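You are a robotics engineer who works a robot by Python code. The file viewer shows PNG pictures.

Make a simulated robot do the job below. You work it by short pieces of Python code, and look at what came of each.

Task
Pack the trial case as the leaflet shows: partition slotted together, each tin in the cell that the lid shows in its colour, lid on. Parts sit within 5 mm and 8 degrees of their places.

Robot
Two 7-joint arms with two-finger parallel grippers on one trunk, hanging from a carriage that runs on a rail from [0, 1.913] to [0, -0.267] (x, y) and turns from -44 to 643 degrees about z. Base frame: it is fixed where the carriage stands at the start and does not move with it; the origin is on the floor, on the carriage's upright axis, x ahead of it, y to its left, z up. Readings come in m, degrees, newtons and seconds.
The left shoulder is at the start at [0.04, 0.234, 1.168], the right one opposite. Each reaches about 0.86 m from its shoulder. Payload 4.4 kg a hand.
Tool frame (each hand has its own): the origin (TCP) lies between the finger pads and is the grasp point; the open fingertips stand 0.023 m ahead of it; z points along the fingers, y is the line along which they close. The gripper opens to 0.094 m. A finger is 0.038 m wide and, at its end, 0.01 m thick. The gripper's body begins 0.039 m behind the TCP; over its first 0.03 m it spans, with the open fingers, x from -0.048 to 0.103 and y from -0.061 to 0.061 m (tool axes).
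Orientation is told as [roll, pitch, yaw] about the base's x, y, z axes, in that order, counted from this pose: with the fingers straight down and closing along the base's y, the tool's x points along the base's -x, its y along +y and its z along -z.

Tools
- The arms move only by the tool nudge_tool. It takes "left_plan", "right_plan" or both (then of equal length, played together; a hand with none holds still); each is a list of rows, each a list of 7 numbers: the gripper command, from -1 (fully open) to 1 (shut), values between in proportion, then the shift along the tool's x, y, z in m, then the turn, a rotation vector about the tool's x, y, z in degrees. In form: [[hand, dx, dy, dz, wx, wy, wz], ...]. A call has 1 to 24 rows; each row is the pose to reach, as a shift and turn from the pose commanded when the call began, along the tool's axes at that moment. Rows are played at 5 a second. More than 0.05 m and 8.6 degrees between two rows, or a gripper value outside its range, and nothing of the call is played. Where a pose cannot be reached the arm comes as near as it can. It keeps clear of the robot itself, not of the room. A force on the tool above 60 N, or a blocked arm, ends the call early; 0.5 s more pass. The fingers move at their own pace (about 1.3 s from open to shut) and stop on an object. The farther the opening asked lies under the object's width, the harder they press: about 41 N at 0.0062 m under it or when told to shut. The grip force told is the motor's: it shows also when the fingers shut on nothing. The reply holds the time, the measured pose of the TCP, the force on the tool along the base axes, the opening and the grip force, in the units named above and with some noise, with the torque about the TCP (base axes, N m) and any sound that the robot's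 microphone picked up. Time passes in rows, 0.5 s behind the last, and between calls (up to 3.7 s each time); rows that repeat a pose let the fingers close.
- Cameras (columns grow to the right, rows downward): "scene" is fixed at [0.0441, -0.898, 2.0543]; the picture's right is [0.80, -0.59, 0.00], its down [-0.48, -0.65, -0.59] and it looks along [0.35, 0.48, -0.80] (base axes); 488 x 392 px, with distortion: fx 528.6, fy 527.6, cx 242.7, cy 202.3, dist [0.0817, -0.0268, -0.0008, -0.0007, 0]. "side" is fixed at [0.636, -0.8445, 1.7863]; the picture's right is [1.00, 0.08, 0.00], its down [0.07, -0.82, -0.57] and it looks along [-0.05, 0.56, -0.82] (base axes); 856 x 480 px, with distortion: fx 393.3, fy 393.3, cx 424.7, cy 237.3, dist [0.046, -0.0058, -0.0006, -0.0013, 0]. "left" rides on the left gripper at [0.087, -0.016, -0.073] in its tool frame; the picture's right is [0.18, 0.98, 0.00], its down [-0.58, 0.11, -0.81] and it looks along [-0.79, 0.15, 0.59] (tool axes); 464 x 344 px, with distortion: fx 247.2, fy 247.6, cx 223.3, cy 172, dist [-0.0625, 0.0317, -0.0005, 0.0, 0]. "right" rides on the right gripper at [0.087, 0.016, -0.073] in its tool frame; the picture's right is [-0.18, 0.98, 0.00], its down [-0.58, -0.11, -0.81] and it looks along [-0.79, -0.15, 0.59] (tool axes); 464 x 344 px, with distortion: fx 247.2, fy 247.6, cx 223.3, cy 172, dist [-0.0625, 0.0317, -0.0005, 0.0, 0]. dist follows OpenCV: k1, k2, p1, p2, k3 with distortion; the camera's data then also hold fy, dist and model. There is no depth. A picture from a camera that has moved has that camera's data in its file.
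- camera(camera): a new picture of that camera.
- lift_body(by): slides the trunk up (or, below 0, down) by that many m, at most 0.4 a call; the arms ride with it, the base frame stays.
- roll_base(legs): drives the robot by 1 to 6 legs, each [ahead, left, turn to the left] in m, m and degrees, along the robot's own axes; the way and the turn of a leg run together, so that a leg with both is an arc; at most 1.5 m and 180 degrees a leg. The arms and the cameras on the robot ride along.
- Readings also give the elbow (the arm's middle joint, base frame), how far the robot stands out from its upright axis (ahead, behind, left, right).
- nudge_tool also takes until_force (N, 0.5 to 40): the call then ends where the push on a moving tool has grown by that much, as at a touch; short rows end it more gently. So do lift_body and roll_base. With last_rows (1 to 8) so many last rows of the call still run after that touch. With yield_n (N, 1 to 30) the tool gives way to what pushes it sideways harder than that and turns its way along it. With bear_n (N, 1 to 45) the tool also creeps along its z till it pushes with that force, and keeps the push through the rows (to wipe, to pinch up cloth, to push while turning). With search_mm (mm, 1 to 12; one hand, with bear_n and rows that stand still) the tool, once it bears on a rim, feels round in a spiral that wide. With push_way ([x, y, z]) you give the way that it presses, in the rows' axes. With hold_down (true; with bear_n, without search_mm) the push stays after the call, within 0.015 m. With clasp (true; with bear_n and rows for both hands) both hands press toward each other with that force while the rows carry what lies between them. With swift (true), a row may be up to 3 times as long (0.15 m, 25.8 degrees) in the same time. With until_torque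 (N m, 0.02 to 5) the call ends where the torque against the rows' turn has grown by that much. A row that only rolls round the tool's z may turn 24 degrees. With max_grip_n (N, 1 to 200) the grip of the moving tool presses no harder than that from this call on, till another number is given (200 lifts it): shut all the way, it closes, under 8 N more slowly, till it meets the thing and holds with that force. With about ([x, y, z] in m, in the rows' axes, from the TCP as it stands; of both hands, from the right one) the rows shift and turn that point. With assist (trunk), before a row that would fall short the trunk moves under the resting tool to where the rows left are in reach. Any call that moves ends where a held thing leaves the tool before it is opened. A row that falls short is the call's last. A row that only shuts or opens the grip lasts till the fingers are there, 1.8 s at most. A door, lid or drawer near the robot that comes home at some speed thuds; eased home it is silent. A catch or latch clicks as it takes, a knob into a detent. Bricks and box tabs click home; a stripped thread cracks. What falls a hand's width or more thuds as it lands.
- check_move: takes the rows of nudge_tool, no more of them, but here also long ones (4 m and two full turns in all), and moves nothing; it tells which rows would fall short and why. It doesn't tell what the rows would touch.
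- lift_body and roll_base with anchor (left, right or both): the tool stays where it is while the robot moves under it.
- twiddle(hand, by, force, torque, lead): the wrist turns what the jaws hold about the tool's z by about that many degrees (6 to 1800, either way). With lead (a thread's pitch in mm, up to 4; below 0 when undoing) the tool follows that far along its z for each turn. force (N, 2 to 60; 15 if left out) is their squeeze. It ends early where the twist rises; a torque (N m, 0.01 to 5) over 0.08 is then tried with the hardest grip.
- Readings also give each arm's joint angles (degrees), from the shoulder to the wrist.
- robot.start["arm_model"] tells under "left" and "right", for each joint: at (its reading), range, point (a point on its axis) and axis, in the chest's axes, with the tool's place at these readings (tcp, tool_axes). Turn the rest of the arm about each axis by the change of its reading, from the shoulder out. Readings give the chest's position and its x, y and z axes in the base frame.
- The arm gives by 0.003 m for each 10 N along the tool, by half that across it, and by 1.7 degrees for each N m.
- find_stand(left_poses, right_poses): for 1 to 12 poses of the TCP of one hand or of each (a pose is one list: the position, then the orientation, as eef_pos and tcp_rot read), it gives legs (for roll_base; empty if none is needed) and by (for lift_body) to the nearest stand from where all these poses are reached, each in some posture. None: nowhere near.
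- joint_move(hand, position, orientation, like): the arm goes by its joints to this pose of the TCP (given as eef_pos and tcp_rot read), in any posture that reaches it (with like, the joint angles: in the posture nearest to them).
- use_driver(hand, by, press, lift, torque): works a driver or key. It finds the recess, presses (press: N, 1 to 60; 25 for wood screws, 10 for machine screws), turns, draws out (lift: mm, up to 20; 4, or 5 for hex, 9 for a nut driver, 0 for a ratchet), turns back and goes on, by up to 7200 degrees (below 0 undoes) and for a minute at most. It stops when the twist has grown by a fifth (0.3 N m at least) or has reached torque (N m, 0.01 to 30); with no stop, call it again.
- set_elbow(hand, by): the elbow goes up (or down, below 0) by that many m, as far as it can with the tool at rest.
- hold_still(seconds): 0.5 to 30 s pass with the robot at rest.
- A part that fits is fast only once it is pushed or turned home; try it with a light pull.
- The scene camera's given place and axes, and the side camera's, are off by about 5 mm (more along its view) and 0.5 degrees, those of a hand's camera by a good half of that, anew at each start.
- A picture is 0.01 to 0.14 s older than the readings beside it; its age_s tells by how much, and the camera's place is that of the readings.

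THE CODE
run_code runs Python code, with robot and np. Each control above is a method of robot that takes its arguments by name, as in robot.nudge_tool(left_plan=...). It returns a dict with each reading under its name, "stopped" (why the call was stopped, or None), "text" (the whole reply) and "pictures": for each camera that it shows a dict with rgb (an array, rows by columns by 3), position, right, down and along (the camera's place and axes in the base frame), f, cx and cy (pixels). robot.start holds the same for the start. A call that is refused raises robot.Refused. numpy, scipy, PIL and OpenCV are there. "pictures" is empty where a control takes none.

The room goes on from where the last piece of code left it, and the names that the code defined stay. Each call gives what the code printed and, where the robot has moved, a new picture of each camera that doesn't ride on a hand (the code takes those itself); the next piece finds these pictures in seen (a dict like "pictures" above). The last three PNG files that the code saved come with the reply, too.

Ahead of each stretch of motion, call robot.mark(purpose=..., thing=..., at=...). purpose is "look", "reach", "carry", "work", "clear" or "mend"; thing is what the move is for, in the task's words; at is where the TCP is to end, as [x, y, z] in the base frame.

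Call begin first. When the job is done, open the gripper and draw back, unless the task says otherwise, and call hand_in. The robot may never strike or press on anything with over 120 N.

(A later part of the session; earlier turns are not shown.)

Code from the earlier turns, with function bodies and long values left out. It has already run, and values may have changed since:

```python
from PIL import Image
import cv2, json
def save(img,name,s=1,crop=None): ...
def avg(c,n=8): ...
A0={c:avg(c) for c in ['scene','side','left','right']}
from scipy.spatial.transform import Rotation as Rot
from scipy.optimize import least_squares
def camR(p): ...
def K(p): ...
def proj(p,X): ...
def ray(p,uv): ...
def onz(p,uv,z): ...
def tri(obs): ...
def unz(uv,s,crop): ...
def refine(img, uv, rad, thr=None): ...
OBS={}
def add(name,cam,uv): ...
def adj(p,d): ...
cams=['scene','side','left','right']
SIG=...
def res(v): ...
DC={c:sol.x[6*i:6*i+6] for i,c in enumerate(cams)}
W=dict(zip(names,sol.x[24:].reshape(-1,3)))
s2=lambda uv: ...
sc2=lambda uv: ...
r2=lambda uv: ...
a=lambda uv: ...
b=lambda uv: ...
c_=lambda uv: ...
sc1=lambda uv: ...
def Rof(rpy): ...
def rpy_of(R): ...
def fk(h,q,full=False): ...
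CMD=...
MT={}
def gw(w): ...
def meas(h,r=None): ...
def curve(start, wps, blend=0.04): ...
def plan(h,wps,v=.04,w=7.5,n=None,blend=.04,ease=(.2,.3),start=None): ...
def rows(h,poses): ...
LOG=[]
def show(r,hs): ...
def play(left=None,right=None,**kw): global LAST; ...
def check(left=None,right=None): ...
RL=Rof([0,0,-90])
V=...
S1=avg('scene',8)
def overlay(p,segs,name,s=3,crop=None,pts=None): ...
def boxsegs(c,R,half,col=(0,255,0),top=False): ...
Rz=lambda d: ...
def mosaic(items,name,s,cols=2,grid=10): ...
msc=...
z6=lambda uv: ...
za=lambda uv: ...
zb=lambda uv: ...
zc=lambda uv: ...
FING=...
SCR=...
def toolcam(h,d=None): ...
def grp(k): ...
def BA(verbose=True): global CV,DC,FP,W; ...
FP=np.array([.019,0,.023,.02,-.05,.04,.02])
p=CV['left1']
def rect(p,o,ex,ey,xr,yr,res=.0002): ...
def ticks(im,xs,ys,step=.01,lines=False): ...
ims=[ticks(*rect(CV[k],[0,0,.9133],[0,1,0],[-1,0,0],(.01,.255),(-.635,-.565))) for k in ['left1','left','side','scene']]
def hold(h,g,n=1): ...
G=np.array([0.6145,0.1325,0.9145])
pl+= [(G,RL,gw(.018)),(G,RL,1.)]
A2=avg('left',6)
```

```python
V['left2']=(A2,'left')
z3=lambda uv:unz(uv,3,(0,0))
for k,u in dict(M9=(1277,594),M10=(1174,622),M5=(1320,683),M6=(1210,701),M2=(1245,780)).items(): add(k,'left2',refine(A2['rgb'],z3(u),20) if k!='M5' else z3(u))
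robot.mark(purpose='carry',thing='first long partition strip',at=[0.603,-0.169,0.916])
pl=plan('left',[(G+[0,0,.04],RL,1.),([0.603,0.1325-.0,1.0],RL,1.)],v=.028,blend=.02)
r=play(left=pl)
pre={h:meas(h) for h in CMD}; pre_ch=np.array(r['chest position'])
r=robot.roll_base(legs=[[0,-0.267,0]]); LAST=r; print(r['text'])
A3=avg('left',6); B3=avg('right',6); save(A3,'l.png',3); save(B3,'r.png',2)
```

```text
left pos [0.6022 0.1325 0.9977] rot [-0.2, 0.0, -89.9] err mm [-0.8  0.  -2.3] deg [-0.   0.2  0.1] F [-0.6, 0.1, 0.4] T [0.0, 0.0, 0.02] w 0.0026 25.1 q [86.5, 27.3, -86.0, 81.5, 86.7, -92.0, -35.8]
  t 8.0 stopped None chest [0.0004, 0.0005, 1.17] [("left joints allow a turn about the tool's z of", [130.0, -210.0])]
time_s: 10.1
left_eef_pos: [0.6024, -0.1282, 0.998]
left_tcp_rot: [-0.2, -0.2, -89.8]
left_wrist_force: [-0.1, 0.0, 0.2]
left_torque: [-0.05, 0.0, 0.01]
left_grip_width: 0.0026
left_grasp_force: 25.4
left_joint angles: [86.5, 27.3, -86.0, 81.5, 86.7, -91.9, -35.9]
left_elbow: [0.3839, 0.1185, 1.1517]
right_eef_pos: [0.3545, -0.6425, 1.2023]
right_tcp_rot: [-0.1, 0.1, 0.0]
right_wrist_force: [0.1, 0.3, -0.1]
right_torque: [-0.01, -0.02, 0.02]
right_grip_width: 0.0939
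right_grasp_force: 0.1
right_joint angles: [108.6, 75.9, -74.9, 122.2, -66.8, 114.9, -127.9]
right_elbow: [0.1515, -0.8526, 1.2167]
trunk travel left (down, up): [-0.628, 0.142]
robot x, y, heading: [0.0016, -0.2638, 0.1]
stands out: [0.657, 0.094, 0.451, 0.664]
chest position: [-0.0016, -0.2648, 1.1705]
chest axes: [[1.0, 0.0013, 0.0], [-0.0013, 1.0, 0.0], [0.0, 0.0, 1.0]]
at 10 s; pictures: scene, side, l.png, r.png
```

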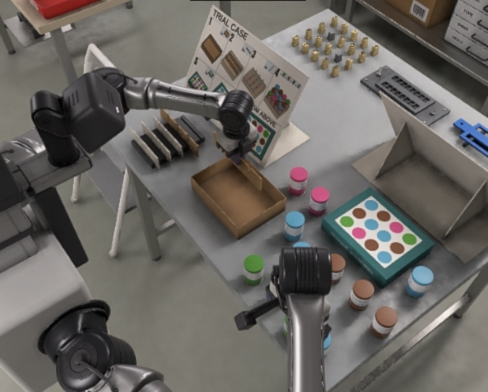

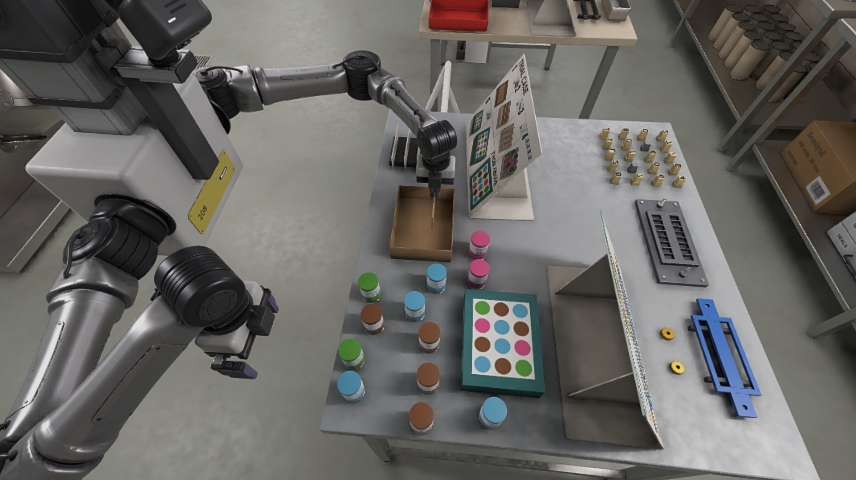

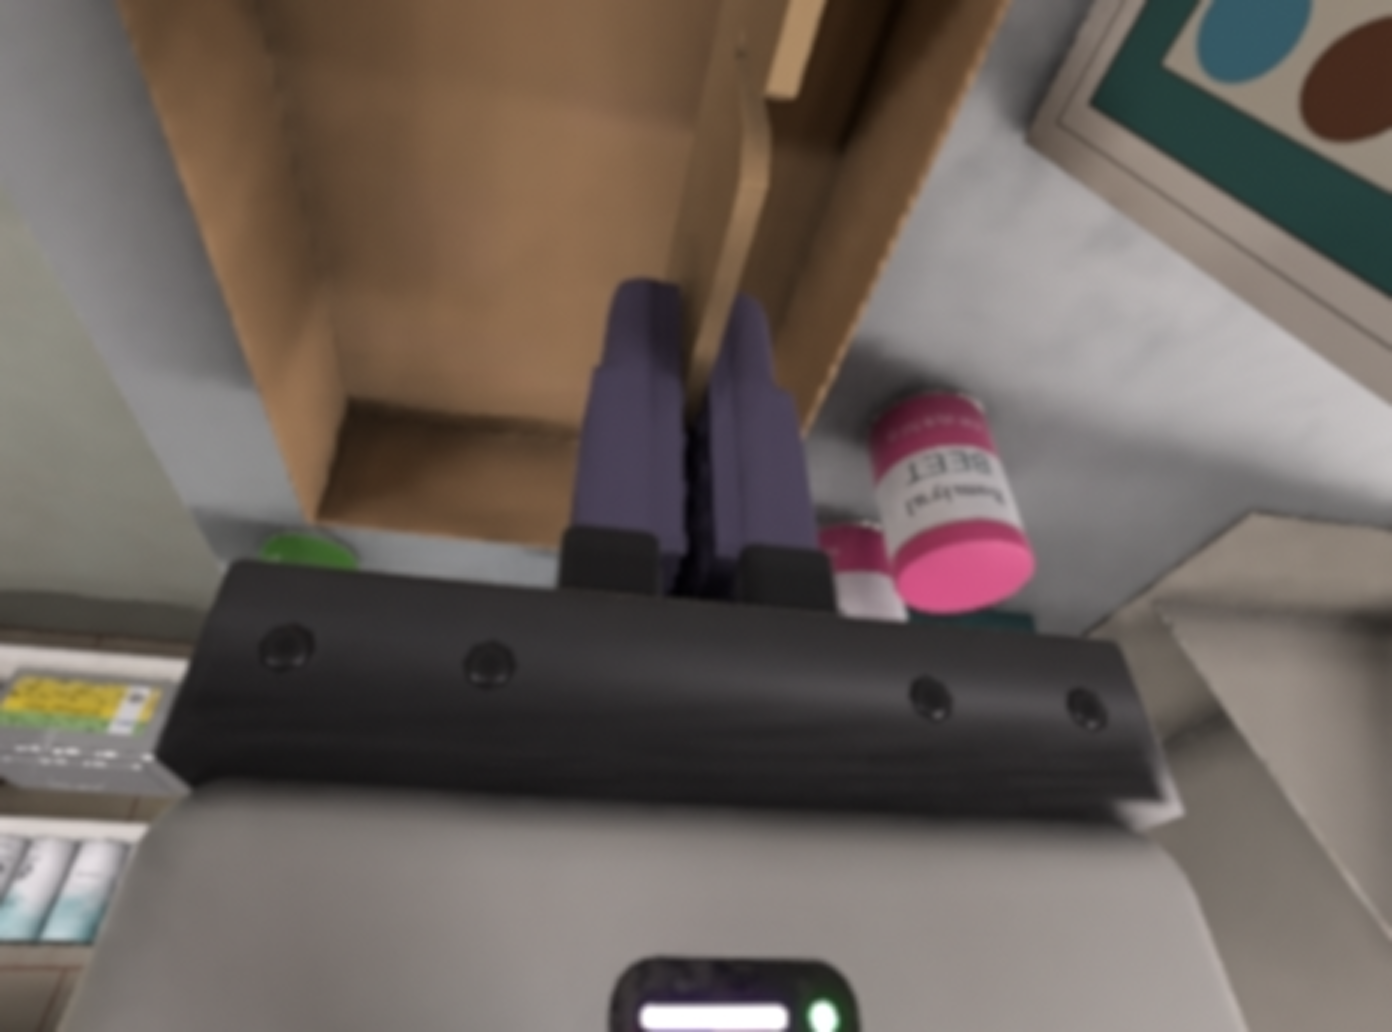

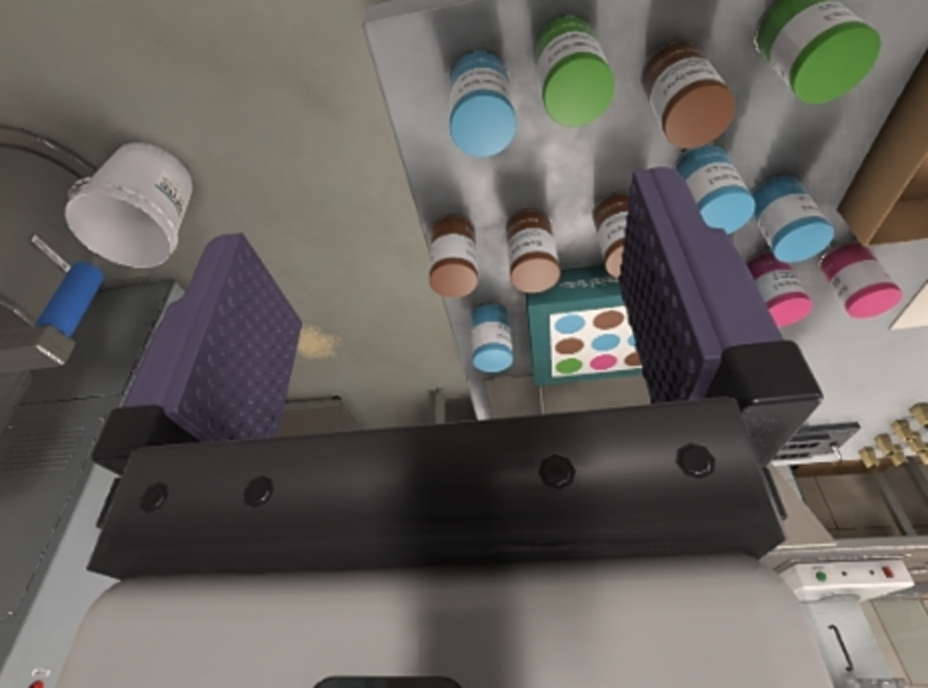

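```python
S3=avg('scene',12); D3=avg('side',12)
V['left3']=(A3,'left'); V['right3']=(B3,'right')
pL=adj(A3,DC['left']); pR=adj(B3,DC['right'])
def circ(c,r,col=(0,255,0),n=24):
    t=np.linspace(0,2*np.pi,n+1);X=np.array(c)+np.c_[r*np.cos(t),r*np.sin(t),0*t]; return [(X[i],X[i+1],col) for i in range(n)]
TN='P1 P2 B1 B2 B3 B4 G1 G2 N1 N2 N3 N4'.split()
bc=np.mean([W[k] for k in['bx_pp','bx_pm','bx_mp','bx_mm']],0); print(bc)
sg=boxsegs([bc[0],bc[1],.8868],Rz(.7),[.083,.1105,.0275])
for k in TN: sg+=circ(W[k],.024)
overlay(pL,sg,'l.png',3,(0,0,464,230),pts=[W['F11'],W['F7']])
overlay(pR,sg,'r.png',5,(200,0,464,200),pts=[W['L%d'%i] for i in range(12)])
mosaic([(S3,(180,140,295,245))],'a.png',11,1)
```

```text
[ 0.5757 -0.169   0.9143]
at 10 s; pictures: l.png, r.png, a.png
```

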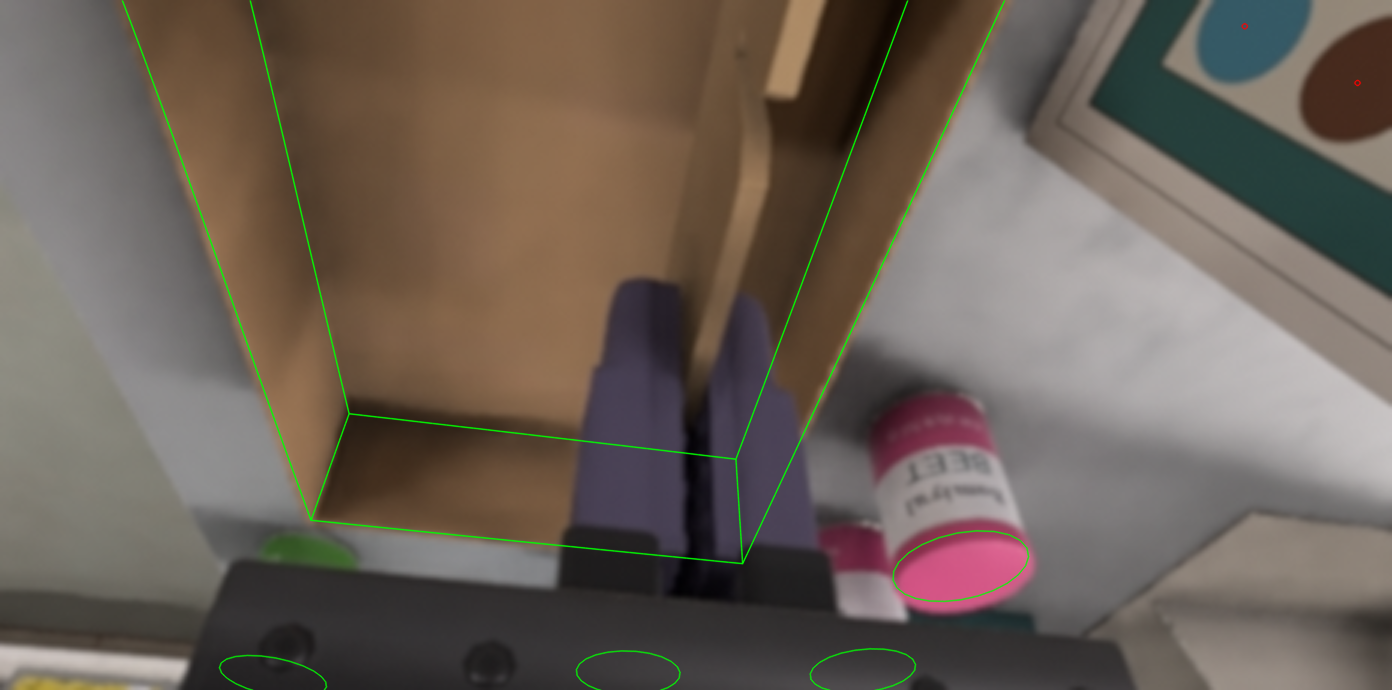

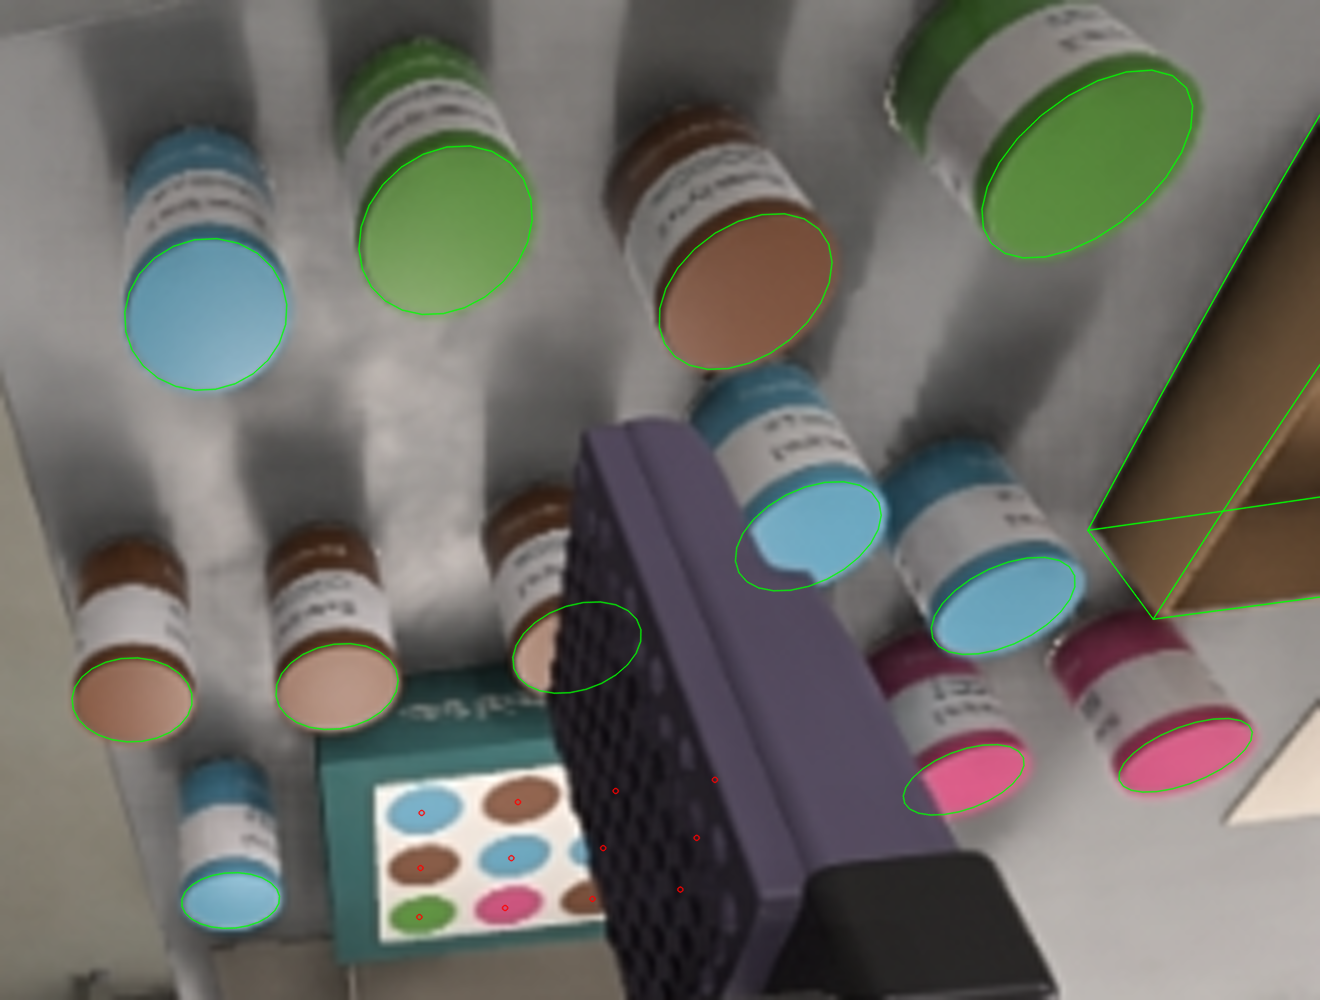

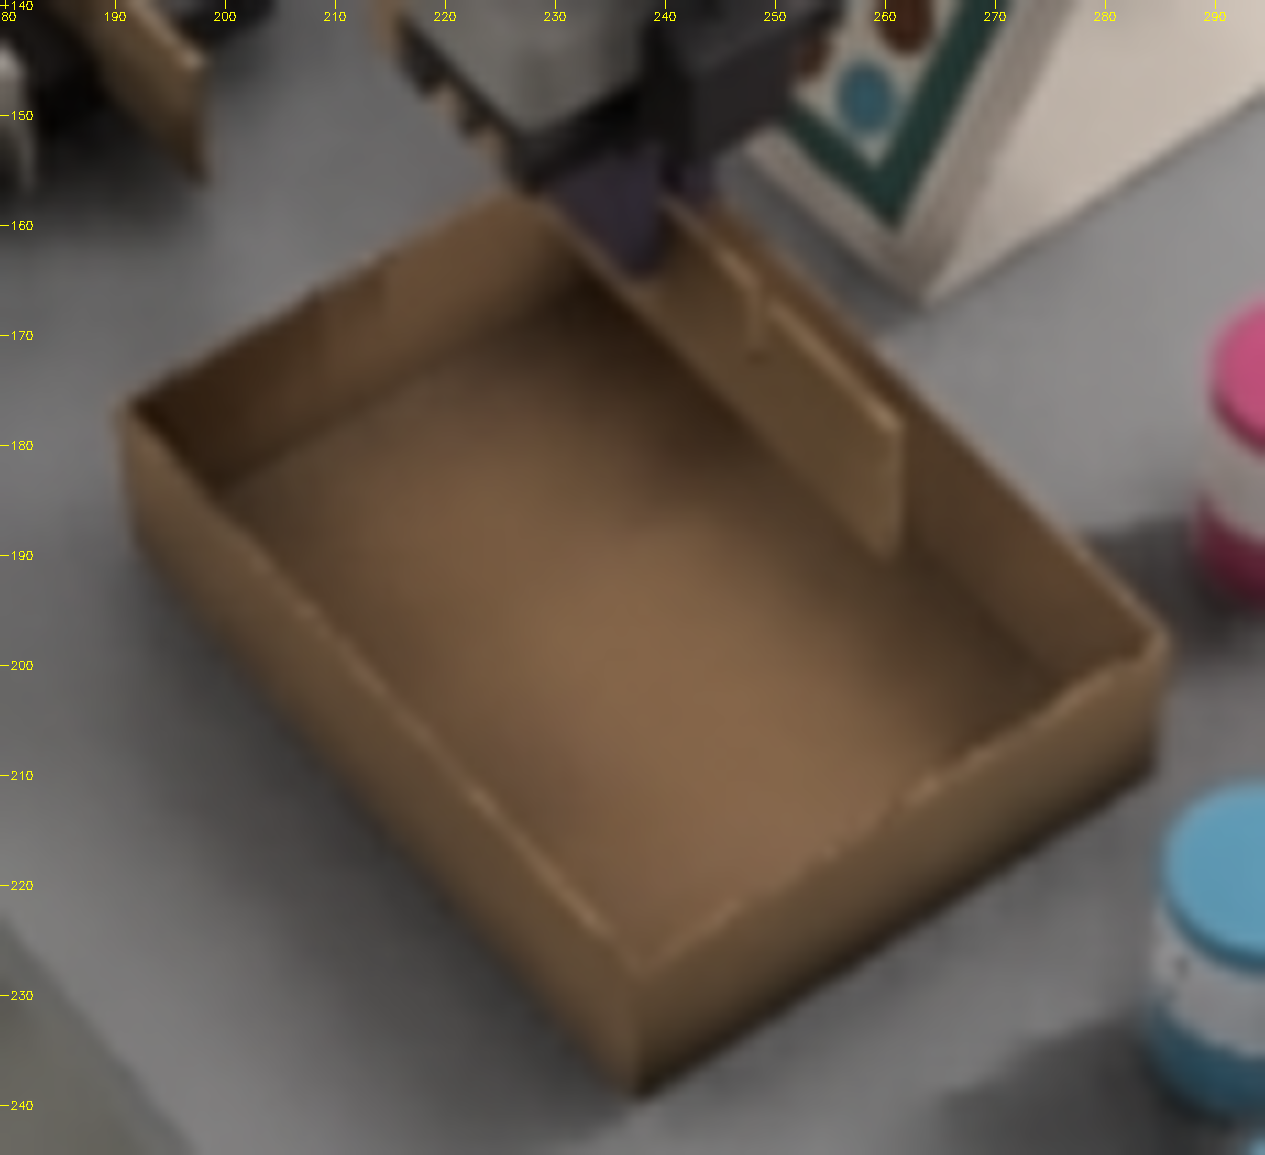

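```python
from scipy.ndimage import map_coordinates
def samp(img,uv): 
    return np.stack([map_coordinates(img[...,k].astype(float),[uv[...,1],uv[...,0]],order=3,mode='nearest') for k in range(3)],-1)
def cross(img,uv,nrm,rng=4.,mode='brown',minc=18):
    # sub-pixel edge along outward normal; inside at negative t
    t=np.arange(-rng-2,rng+2.01,.2); Pp=uv[:,None,:]+t[None,:,None]*nrm[:,None,:]
    Cc=samp(img,Pp); out=[]
    for i in range(len(uv)):
        if Pp[i].min()<1 or Pp[i,:,0].max()>img.shape[1]-2 or Pp[i,:,1].max()>img.shape[0]-2: continue
        c=Cc[i]
        if mode=='brown':
            s=c[:,0]-c[:,2]; g=-(s[10:]-s[:-10]); j=np.argmax(g[5:-5])+10
            j=min(max(j,12),len(t)-13)
            ci,co=c[j-12],c[j+12]
            if not(ci[0]>ci[1]>ci[2] and (ci[0]-ci[2])/(ci[0]+1)>.3 and (ci[1]-ci[2])>.3*(ci[0]-ci[2]) and np.ptp(co)<.14*co.max()+4): continue
        else:
            g=np.linalg.norm(c[6:]-c[:-6],axis=1); j=np.argmax(g[7:-7])+10; j=min(max(j,9),len(t)-10)
            d=c[j-9]-c[j+9]; s=c@d/np.linalg.norm(d)
        k=12 if mode=='brown' else 9
        hi,lo=s[j-k],s[j+k]
        if hi-lo<minc: continue
        m=(hi+lo)/2; seg=s[j-k:j+k+1]; q=np.where((seg[:-1]>=m)&(seg[1:]<m))[0]
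        if len(q)==0: continue
        q=q[np.argmin(abs(q-k))]; tt=t[j-k+q]+.2*(seg[q]-m)/(seg[q]-seg[q+1]); out.append(uv[i]+tt*nrm[i])
    return np.array(out).reshape(-1,2)
CN=np.array([[sx,sy,sz] for sx in(-1,1) for sy in(-1,1) for sz in(0,1)],float)
def bcorn(b): return (CN*[b[3],b[4],b[6]-b[5]])@Rz(b[2]).T+[b[0],b[1],b[5]]
def sil_edges(p,b):
    Cn=bcorn(b); o=Rz(b[2]).T@(p['position']-[b[0],b[1],0]); out=[]
    vis=lambda ax,s:( s*o[ax]>b[3+ax]) if ax<2 else (o[2]>b[6] if s==1 else o[2]<b[5])
    for i in range(8):
        for j in range(i):
            same=[ax for ax in range(3) if CN[i,ax]==CN[j,ax]]
            if len(same)==2 and vis(same[0],CN[i,same[0]])!=vis(same[1],CN[i,same[1]]): out.append((i,j))
    return out
def box_edges(p,b,rng=4,step=3):
    Cn=bcorn(b); E=[]
    for i,j in sil_edges(p,b):
        X=np.linspace(Cn[i],Cn[j],400)[20:-20]; Y=(X-p['position'])@camR(p).T; X=X[(Y[:,2]>.02)&(np.hypot(Y[:,0],Y[:,1])<1.3*Y[:,2])]
        if len(X)<5: continue
        uv=proj(p,X); s=np.r_[0,np.cumsum(np.linalg.norm(np.diff(uv,axis=0),axis=1))]; id_=np.searchsorted(s,np.arange(0,s[-1],step))
        tg=np.gradient(uv,axis=0)[id_]; n=np.c_[tg[:,1],-tg[:,0]]; n/=np.linalg.norm(n,axis=1)[:,None]
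        ins=proj(p,X[id_]+.02*(Cn.mean(0)-X[id_]))-uv[id_]; n*=-np.sign(np.sum(n*ins,1))[:,None]
        e=cross(p['rgb'],uv[id_],n,rng)
        if len(e)>=3: E.append((i,j,e))
    return E
def camdirs(p,uv): return ray(p,uv)@camR(p).T
def line_res(p,dc,A,B,Rc=None):
    n=np.cross(A-p['position'],B-p['position']); n=(camR(p) if Rc is None else Rc)@n; n/=np.linalg.norm(n); return (dc@n)*p['f']
BX=np.array([.5757,-.169,.7,.083,.1105,.8593,.9143])
V['scene3']=(S3,'scene')
CV['scene3']=adj(S3,DC['scene']);CV['left3']=pL;CV['right3']=pR;CV['left2']=adj(A2,DC['left'])
EB={}
for k in ['scene3','side','right','left','left1','left3','right3']:
    EB[k]=box_edges(CV[k],BX)
    for i,j,e in EB[k]:
        rr=line_res(CV[k],camdirs(CV[k],e),bcorn(BX)[i],bcorn(BX)[j]); print(k,CN[i],CN[j],len(e),np.round([np.median(rr),rr.std()],2))
def tin_edges(p,c,r=.0242,rng=1.5,n=36):
    t=np.linspace(0,2*np.pi,n,endpoint=False); X=c+np.c_[r*np.cos(t),r*np.sin(t),0*t]; uv=proj(p,X)
    tg=np.roll(uv,-1,0)-np.roll(uv,1,0); nn=np.c_[tg[:,1],-tg[:,0]]; nn/=np.linalg.norm(nn,axis=1)[:,None]; nn*=np.sign(np.sum(nn*(uv-uv.mean(0)),1))[:,None]
    v=(c-p['position'])[:2]; v/=np.linalg.norm(v); far=(np.c_[np.cos(t),np.sin(t)]@v)>-.05
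    return cross(p['rgb'],uv[far],nn[far],rng,'any',25)
ET={}
for k,L in dict(scene1=TN,side=TN,right='B3 G2 N1 G1 B2 B1 N2 P2'.split(),right3='B3 G2 N1 G1 B1 P1 N3 N4 B4'.split(),left=['P1'],left3=['P1']).items():
    for t in L: ET[(k,t)]=tin_edges(CV[k],W[t],rng=4 if k=='left3' else 2)
for i,u in {9:(425,810),10:(424,865),11:(423,914),6:(521,798),7:(514,856),8:(509,904)}.items(): add('L%d'%i,'right3',refine(B3['rgb'],unz(u,5,(200,0)),9))
print({k:len(e) for k,e in ET.items()})
```

```text
scene3 [-1.  1.  0.] [-1. -1.  0.] 21 [0.11 0.11]
scene3 [-1.  1.  1.] [-1.  1.  0.] 4 [-0.13  0.21]
scene3 [ 1. -1.  0.] [-1. -1.  0.] 16 [0.56 0.16]
scene3 [ 1. -1.  1.] [ 1. -1.  0.] 4 [0.28 0.25]
scene3 [1. 1. 1.] [-1.  1.  1.] 14 [-0.08  0.49]
scene3 [1. 1. 1.] [ 1. -1.  1.] 18 [-0.05  0.2 ]
side [-1. -1.  1.] [-1. -1.  0.] 3 [0.18 0.05]
side [-1.  1.  1.] [-1. -1.  1.] 19 [0.35 0.08]
side [ 1. -1.  0.] [-1. -1.  0.] 13 [0.32 0.15]
side [ 1. -1.  1.] [ 1. -1.  0.] 4 [0.08 0.21]
side [1. 1. 1.] [-1.  1.  1.] 17 [0.13 0.13]
side [1. 1. 1.] [ 1. -1.  1.] 19 [-0.65  0.11]
right [-1.  1.  0.] [-1. -1.  0.] 44 [0.18 0.12]
right [-1.  1.  1.] [-1.  1.  0.] 8 [-0.36  0.05]
right [ 1. -1.  0.] [-1. -1.  0.] 22 [0.88 0.24]
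right [ 1. -1.  1.] [ 1. -1.  0.] 6 [0.14 0.34]
right [1. 1. 1.] [-1.  1.  1.] 29 [0.18 0.07]
left [1. 1. 1.] [ 1. -1.  1.] 22 [-0.57  0.15]
left [1. 1. 1.] [1. 1. 0.] 5 [-0.24  0.14]
left1 [-1.  1.  1.] [-1.  1.  0.] 8 [0.33 0.15]
left1 [1. 1. 0.] [-1.  1.  0.] 3 [-0.28  0.19]
left1 [1. 1. 1.] [1. 1. 0.] 6 [-0.86  0.11]
left3 [-1.  1.  1.] [-1. -1.  1.] 58 [1.64 0.1 ]
left3 [ 1. -1.  1.] [-1. -1.  1.] 25 [-1.35  0.15]
left3 [1. 1. 1.] [ 1. -1.  1.] 51 [-1.45  0.17]
right3 [ 1. -1.  1.] [ 1. -1.  0.] 3 [0.78 0.05]
right3 [1. 1. 1.] [ 1. -1.  1.] 8 [0.02 0.08]
{('scene1', 'P1'): 18, ('scene1', 'P2'): 19, ('scene1', 'B1'): 18, ('scene1', 'B2'): 19, ('scene1', 'B3'): 19, ('scene1', 'B4'): 19, ('scene1', 'G1'): 19, ('scene1', 'G2'): 19, ('scene1', 'N1'): 18, ('scene1', 'N2'): 18, ('scene1', 'N3'): 19, ('scene1', 'N4'): 19, ('side', 'P1'): 19, ('side', 'P2'): 19, ('side', 'B1'): 19, ('side', 'B2'): 19, ('side', 'B3'): 19, ('side', 'B4'): 18, ('side', 'G1'): 19, ('side', 'G2'): 18, ('side', 'N1'): 18, ('side', 'N2'): 18, ('side', 'N3'): 18, ('side', 'N4'): 19, ('right', 'B3'): 18, ('right', 'G2'): 19, ('right', 'N1'): 19, ('right', 'G1'): 19, ('right', 'B2'): 18, ('right', 'B1'): 19, ('right', 'N2'): 18, ('right', 'P2'): 18, ('right3', 'B3'): 19, ('right3', 'G2'): 19, ('right3', 'N1'): 18, ('right3', 'G1'): 19, ('right3', 'B1'): 18, ('right3', 'P1'): 19, ('right3', 'N3'): 18, ('right3', 'N4'): 19, ('right3', 'B4'): 18, ('left', 'P1'): 18, ('left3', 'P1'): 18}
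at 10 s; pictures: none, as the robot has not moved
```

```python
EP={'left3':1,'right3':1}   # view -> stand number
EPC={1:np.array([0,-.267,0])}; EPV={1:np.zeros(3)}
def epoch(p,e,c):
    q=dict(p); R=Rot.from_rotvec([0,0,e[2]]).as_matrix()
    q['position']=R@(p['position']-c)+c+[e[0],e[1],0]
    for k in('right','down','along'): q[k]=R@p[k]
    return q
for k in list(OBS):
    if k[:2] in('bx','bb'): OBS.pop(k)
TINOBS={k:OBS.pop(k) for k in TN if k in OBS}
TP={k:W[k][:2].copy() for k in TN}; TZR=np.array([.931,.0242]); VN={}
def BA2(verbose=True):
    global DC,CV,FP,BX,TZR
    names=[k for k in OBS if len(OBS[k])>1]; hv=[k for k in V if V[k][1] in('left','right')]; eps=list(EPV)
    parts=[('D',np.concatenate([DC[c] for c in cams])),('N',np.concatenate([VN.get(k,np.zeros(6)) for k in hv])),('E',np.concatenate([EPV[e] for e in eps])),('F',FP),('B',BX*[1,1,.01,1,1,1,1]),('T',np.concatenate([TP[k] for k in TN])),('Z',TZR),
           ('X',np.array([W[k] if k in W else tri([(CV[c],uv) for c,uv in OBS[k].items()])[0] for k in names]).ravel())]
    off=np.cumsum([0]+[len(x) for _,x in parts]); sl={n:slice(off[i],off[i+1]) for i,(n,_) in enumerate(parts)}
    IDX={c:[j for j,k in enumerate(names) if c in OBS[k]] for c in V}
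    UV={c:np.array([OBS[names[j]][c] for j in IDX[c]]) for c in V}
    WT={c:np.array([(.15 if names[j][0] in 'LF' else .25 if names[j][0]=='M' else .6)*(2 if (c in('left1','left2') and names[j][0]=='M') else 1) for j in IDX[c]]) for c in V}
    EBd={k:[(i,j,camdirs(V[k][0],e)) for i,j,e in EB[k]] for k in EB}; ETd={k:camdirs(V[k[0]][0],e) for k,e in ET.items() if len(e)}
    def views(v):
        D=dict(zip(cams,v[sl['D']].reshape(-1,6))); N=dict(zip(hv,v[sl['N']].reshape(-1,6))); E=dict(zip(eps,v[sl['E']].reshape(-1,3))); C={}
        for k,(p,c) in V.items():
            q=adj(p,D[c]+N.get(k,0)); C[k]=epoch(q,E[EP[k]],EPC[EP[k]]) if k in EP else q
        return D,N,E,C
    def res(v,rep=False):
        D,N,E,C=views(v); X=v[sl['X']].reshape(-1,3); fp=v[sl['F']]; b=v[sl['B']]*[1,1,100,1,1,1,1]; r=[]; RC={k:camR(C[k]) for k in C}
        for c in cams: r.append(D[c]/SIG[c])
        r.append((v[sl['N']].reshape(-1,6)/([.0004]*3+[np.radians(.08)]*3)).ravel())
        r.append((v[sl['E']].reshape(-1,3)/[.002,.002,np.radians(.2)]).ravel())
        for c in V:
            if IDX[c]: r.append(((proj(C[c],X[IDX[c]])-UV[c])/WT[c][:,None]).ravel())
        for g in ['lid','strip']:
            z=X[[j for j,k in enumerate(names) if grp(k)==g],2]; r.append((z-z.mean())/.0002)
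        r.append((fp[:3]-[.019,0,.023])/[.001,.0005,.0007])
        T={h:toolcam(h,D[h]) for h in('left','right')}
        for h,w,sx,sy,uv,sg in FING: r.append((proj(T[h],[sx*fp[0],sy*(w/2+fp[1]),fp[2]])[0]-uv)/sg)
        for h in T: r.append(((proj(T[h],[[fp[3],y,fp[4]] for y in(-fp[5],-fp[6],fp[6],fp[5])])-SCR[h])/.6).ravel())
        Cn=bcorn(b)
        for k in EBd:
            for i,j,dc in EBd[k]:
                rr=line_res(C[k],dc,Cn[i],Cn[j],RC[k]); bot=CN[i,2]==0 and CN[j,2]==0
                if rep: print('  ',k,CN[i],CN[j],len(rr),np.round([np.median(rr),rr.std()],2))
                r.append(rr/((.45 if bot else .15)*np.sqrt(max(len(rr),6))))
        tp=dict(zip(TN,v[sl['T']].reshape(-1,2))); tz,tr=v[sl['Z']]
        for (k,t),dc in ETd.items():
            d=dc@RC[k]; s=(tz-C[k]['position'][2])/d[:,2]; Y=C[k]['position']+d*s[:,None]; u=Y[:,:2]-tp[t]; n=np.linalg.norm(u,axis=1)
            cs=np.sum(u*d[:,:2],1)/n; rr=(n-tr)/s*C[k]['f']*np.sqrt(1-cs**2); r.append(rr/.45)
        return np.concatenate(r)
    sol=least_squares(res,np.concatenate([x for _,x in parts]),loss='soft_l1',x_scale=.001,max_nfev=15); v=sol.x
    DC,N,E,CV=views(v); VN.update(N); EPV.update(E); FP=v[sl['F']]; BX=v[sl['B']]*[1,1,100,1,1,1,1]; TZR=v[sl['Z']]
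    W.update(zip(names,v[sl['X']].reshape(-1,3))); TP.update(zip(TN,v[sl['T']].reshape(-1,2)))
    sd=np.sqrt(np.diag(np.linalg.inv(sol.jac.T@sol.jac)))
    print('cost',sol.cost,len(sol.fun),'FP',FP)
    for i,c in enumerate(cams): print(c,DC[c][:3]*1000,np.degrees(DC[c][3:]),'sd',sd[6*i:6*i+3]*1000)
    for k in hv: print(k,np.round(N[k][:3]*1000,2),np.round(np.degrees(N[k][3:]),2))
    for e in eps: print('stand',e,E[e][:2]*1000,np.degrees(E[e][2]))
    print('box',BX,'sd',sd[sl['B']]*1000); print('tin z,r',TZR)
    if verbose: res(v,True)
import time; t0=time.time(); BA2(); print(time.time()-t0)
print({k:TP[k] for k in TN}); print(W['sL2s2'],W['sL2s1'],W['sL2'],W['L0'],W['L11'])
TL=toolcam('left',DC['left'])
def onplane(p,uv,n,d):
    r_=ray(p,uv); n=np.array(n,float); t=(d-p['position']@n)/(r_@n); return p['position']+r_*t[:,None]
mosaic([(A3,(225,0,285,80)),(A2,(225,0,285,80)),(A2,(105,0,165,80)),(A2,(110,110,170,190))],'a.png',8)
```

```text
cost 121.95242211540088 1668 FP [ 0.0181  0.0003  0.0231  0.0254 -0.0469  0.0393  0.0215]
scene [ 4.3389 -3.907  -4.137 ] [-0.0348 -0.2257 -0.3269] sd [2.1854 1.9594 1.8928]
side [ 1.8856 -1.3474  1.5471] [-0.2092  0.1106  0.1176] sd [2.2538 1.6471 1.5334]
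left [-0.71    0.6625 -3.2498] [-0.0375  0.0346 -0.0614] sd [0.214  0.6243 0.6503]
right [ 2.5815 -2.8274 -1.7112] [ 0.0262 -0.0401  0.1044] sd [0.2039 0.6051 0.6367]
left [ 0.05  0.64 -2.41] [ 0.08  0.01 -0.08]
right [-0.12 -0.02 -0.1 ] [-0.04 -0.05  0.04]
left1 [ 0.65 -0.49 -0.  ] [-0.05 -0.07  0.02]
left2 [-0.18  0.25  0.09] [ 0.02  0.02 -0.02]
left3 [-0.17 -0.27  1.04] [-0.06  0.05  0.03]
right3 [0.34 0.01 0.1 ] [0.09 0.05 0.03]
stand 1 [0.2005 1.2471] -0.1317425760220629
box [ 0.5757 -0.1693  0.5388  0.083   0.1095  0.8594  0.9161] sd [0.5105 0.5015 1.2756 0.1621 0.2393 1.3134 0.8831]
tin z,r [0.9339 0.0242]
   scene3 [-1.  1.  0.] [-1. -1.  0.] 21 [-0.11  0.08]
   scene3 [-1.  1.  1.] [-1.  1.  0.] 4 [-0.03  0.2 ]
   scene3 [ 1. -1.  0.] [-1. -1.  0.] 16 [0.5  0.16]
   scene3 [ 1. -1.  1.] [ 1. -1.  0.] 4 [0.1  0.26]
   scene3 [1. 1. 1.] [-1.  1.  1.] 14 [0.01 0.49]
   scene3 [1. 1. 1.] [ 1. -1.  1.] 18 [0.09 0.21]
   side [-1. -1.  1.] [-1. -1.  0.] 3 [0.07 0.05]
   side [-1.  1.  1.] [-1. -1.  1.] 19 [0.19 0.07]
   side [ 1. -1.  0.] [-1. -1.  0.] 13 [0.16 0.15]
   side [ 1. -1.  1.] [ 1. -1.  0.] 4 [0.04 0.2 ]
   side [1. 1. 1.] [-1.  1.  1.] 17 [0.08 0.11]
   side [1. 1. 1.] [ 1. -1.  1.] 19 [-0.63  0.12]
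   right [-1.  1.  0.] [-1. -1.  0.] 44 [0.07 0.12]
   right [-1.  1.  1.] [-1.  1.  0.] 8 [-0.1   0.04]
   right [ 1. -1.  0.] [-1. -1.  0.] 22 [0.46 0.26]
   right [ 1. -1.  1.] [ 1. -1.  0.] 6 [-0.22  0.35]
   right [1. 1. 1.] [-1.  1.  1.] 29 [0.06 0.06]
   left [1. 1. 1.] [ 1. -1.  1.] 22 [0.06 0.13]
   left [1. 1. 1.] [1. 1. 0.] 5 [0.22 0.15]
   left1 [-1.  1.  1.] [-1.  1.  0.] 8 [0.18 0.15]
   left1 [1. 1. 0.] [-1.  1.  0.] 3 [0.72 0.14]
   left1 [1. 1. 1.] [1. 1. 0.] 6 [-0.26  0.11]
   left3 [-1.  1.  1.] [-1. -1.  1.] 58 [0.07 0.11]
   left3 [ 1. -1.  1.] [-1. -1.  1.] 25 [0.04 0.14]
   left3 [1. 1. 1.] [ 1. -1.  1.] 51 [0.   0.18]
   right3 [ 1. -1.  1.] [ 1. -1.  0.] 3 [-0.13  0.05]
   right3 [1. 1. 1.] [ 1. -1.  1.] 8 [0.06 0.08]
13.023758172988892
{'P1': array([ 0.732 , -0.2437]), 'P2': array([ 0.7303, -0.333 ]), 'B1': array([ 0.6247, -0.3547]), 'B2': array([ 0.5773, -0.4366]), 'B3': array([ 0.4599, -0.6345]), 'B4': array([ 0.7627, -0.6612]), 'G1': array([ 0.4587, -0.3949]), 'G2': array([ 0.4468, -0.5656]), 'N1': array([ 0.4803, -0.4781]), 'N2': array([ 0.619 , -0.5122]), 'N3': array([ 0.6234, -0.6041]), 'N4': array([ 0.6163, -0.6846])}
[0.6154 0.1333 0.9127] [0.6153 0.0781 0.9127] [0.6154 0.0251 0.9128] [ 0.7406 -0.4303  0.9082] [ 0.8307 -0.5655  0.9082]
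at 10 s; pictures: a.png
```

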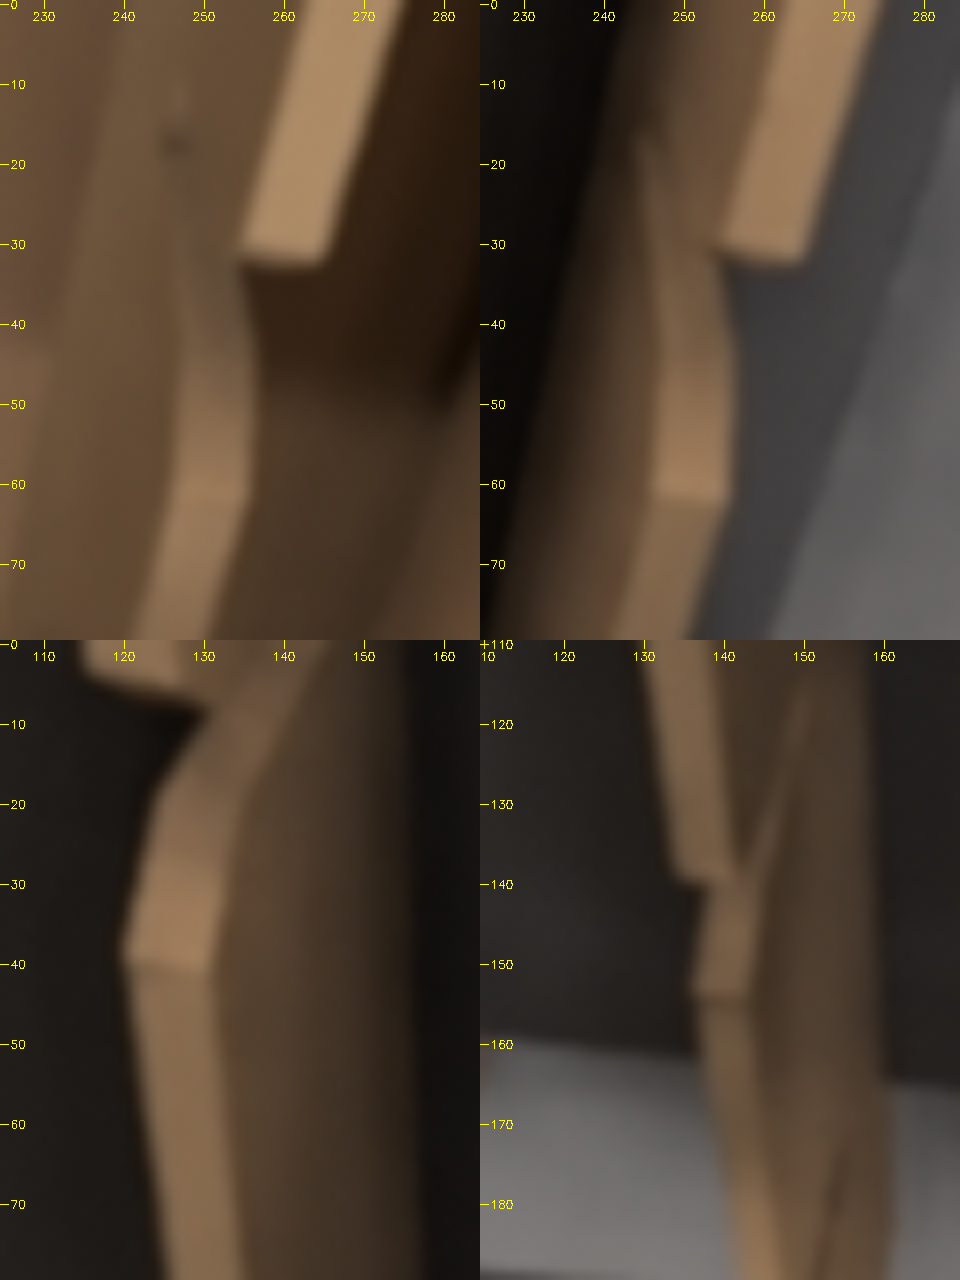

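```python
print(tri([(CV['left1'],z6((953,76))),(CV['left2'],np.array([137.6,139.7]))]),tri([(CV['left1'],z6((957,150))),(CV['left2'],np.array([139.5,154.5]))]))
for zt in (.0005,.0015,.0025):
    print(zt,onplane(TL,[(254.6,31.3),(265,32.5),(246.5,60.8),(255.7,62)],[0,0,1],zt)*1000)
print('L1',onz(CV['left2'],[(120.5,4.8),(125.3,40.2),(137.6,139.7),(139.5,154.5)],.913))
def true_pose(h,e=1,r=None):
    p,R=meas(h,r); E=EPV[e]; Q=Rot.from_rotvec([0,0,E[2]]).as_matrix(); return Q@(p-EPC[e])+EPC[e]+[E[0],E[1],0],Q@R
p,R=true_pose('left')
sg=boxsegs(p+R@[0,0,.0015+.026],R,[.1075,.0015,.026],(255,0,0))+boxsegs([BX[0],BX[1],(BX[5]+BX[6])/2],Rz(BX[2]),[BX[3],BX[4],(BX[6]-BX[5])/2])
overlay(CV['scene3'],sg,'a.png',12,(185,115,295,245))
overlay(adj(D3,DC['side']),sg,'b.png',12,(385,170,465,270))
```

```text
(array([0.574 , 0.1362, 0.9108]), [array([-0.7, -0.3]), array([1. , 0.2])]) (array([0.5749, 0.13  , 0.9144]), [array([-0.6, -0.2]), array([0.8, 0.2])])
0.0005 [[57.8899 -1.3488  0.5   ]
 [58.1406  1.7904  0.5   ]
 [48.4145 -1.3502  0.5   ]
 [48.5737  1.7114  0.5   ]]
0.0015 [[57.4806 -1.1484  1.5   ]
 [57.7346  2.0319  1.5   ]
 [47.8808 -1.1498  1.5   ]
 [48.0421  1.9519  1.5   ]]
0.0025 [[57.0713 -0.9481  2.5   ]
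 [57.3285  2.2735  2.5   ]
 [47.347  -0.9495  2.5   ]
 [47.5104  2.1924  2.5   ]]
L1 [[0.5741 0.193  0.913 ]
 [0.5742 0.1832 0.913 ]
 [0.5742 0.1387 0.913 ]
 [0.5742 0.1284 0.913 ]]
at 10 s; pictures: a.png, b.png
```

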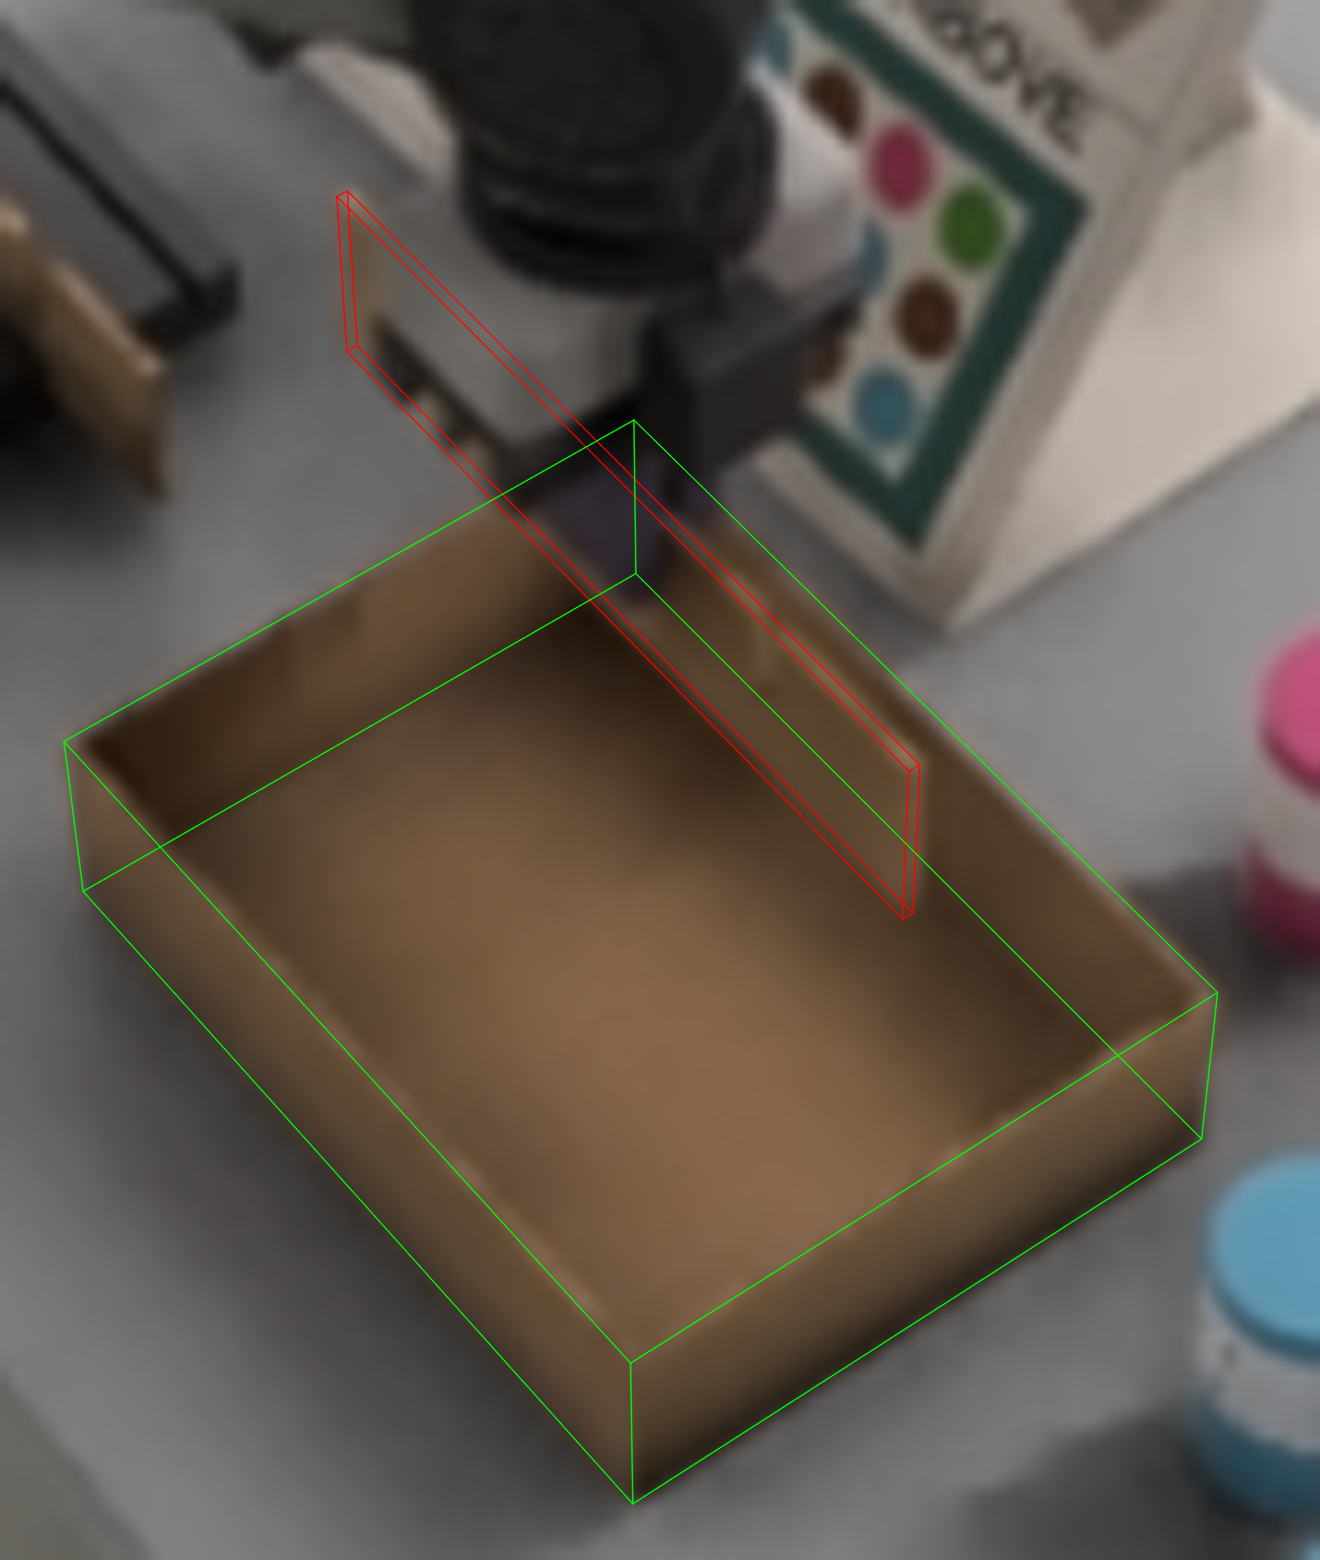

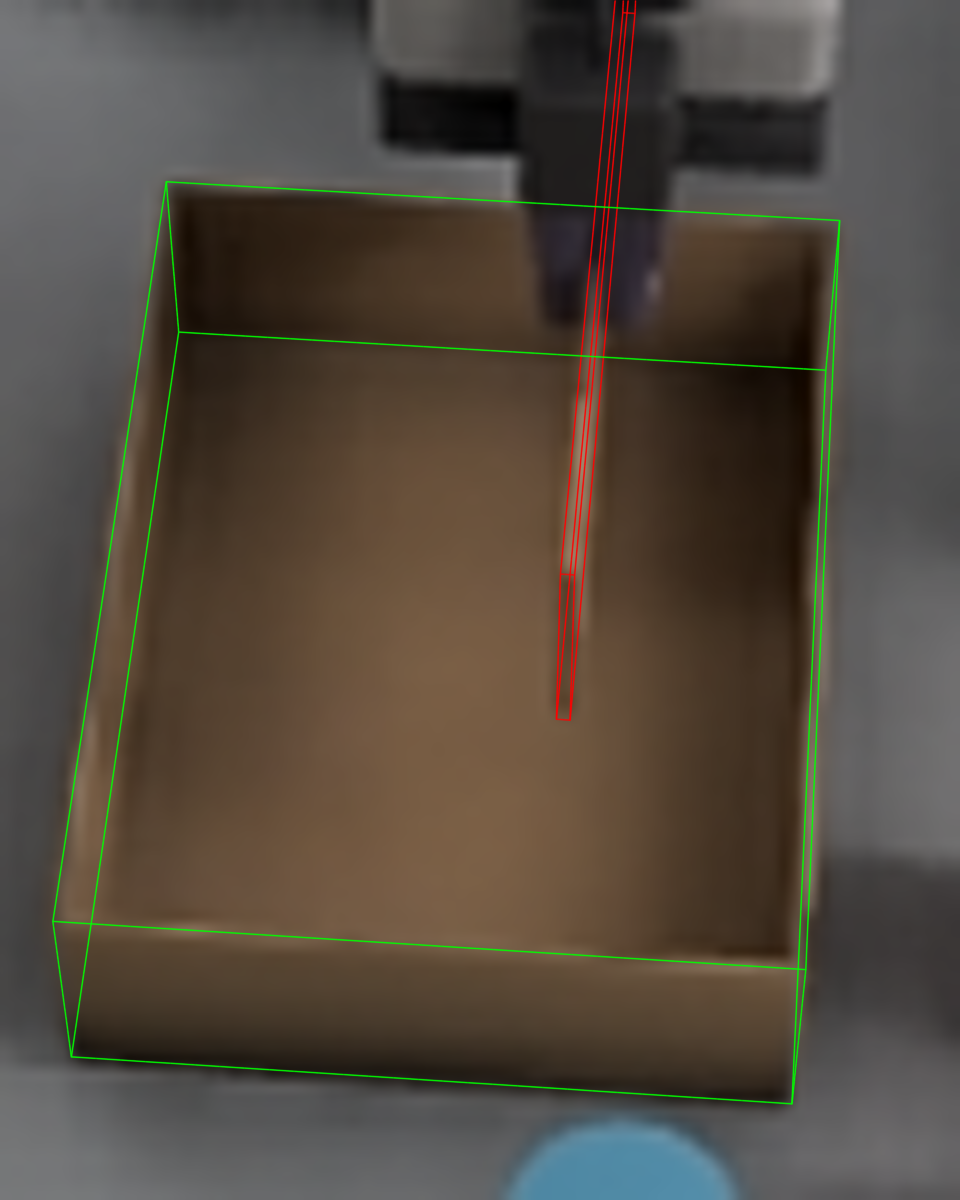

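```python
print(onz(CV['left2'],[(254.6,31.3),(265,32.5),(246.5,60.8),(255.7,62)],.913))
p2,R2=meas('left',LOG[1][0]); print(p2, R2.T@(A2['position']-p2), camR(A2)@R2, toolcam('left')['position'],camR(toolcam('left')))
ims=[ticks(*rect(CV[k],[0,0,.913],[0,1,0],[-1,0,0],(.10,.21),(-.625,-.565),.0001),.005) for k in ['left1','left2']]
Image.fromarray(np.vstack(ims)).save('a.png')
# the strip's face in the tool frame
ims=[ticks(*rect(dict(TL,rgb=A['rgb']),[0,-.0015,0],[1,0,0],[0,0,-1],(.01,.08),(-.058,.008),.0001),.005) for A in [A2,A3]]
Image.fromarray(np.hstack(ims)).save('b.png')
```

```text
[[0.6124 0.1928 0.913 ]
 [0.6155 0.1931 0.913 ]
 [0.6124 0.1833 0.913 ]
 [0.6154 0.1835 0.913 ]]
[0.6142 0.1327 0.9144] [ 0.0895 -0.0158 -0.072 ] [[ 0.1832  0.9831 -0.0011]
 [-0.5807  0.1073 -0.807 ]
 [-0.7932  0.1485  0.5905]] [ 0.087  -0.0155 -0.0732] [[ 0.1835  0.983  -0.    ]
 [-0.581   0.1084 -0.8067]
 [-0.793   0.148   0.591 ]]
at 10 s; pictures: a.png, b.png
```

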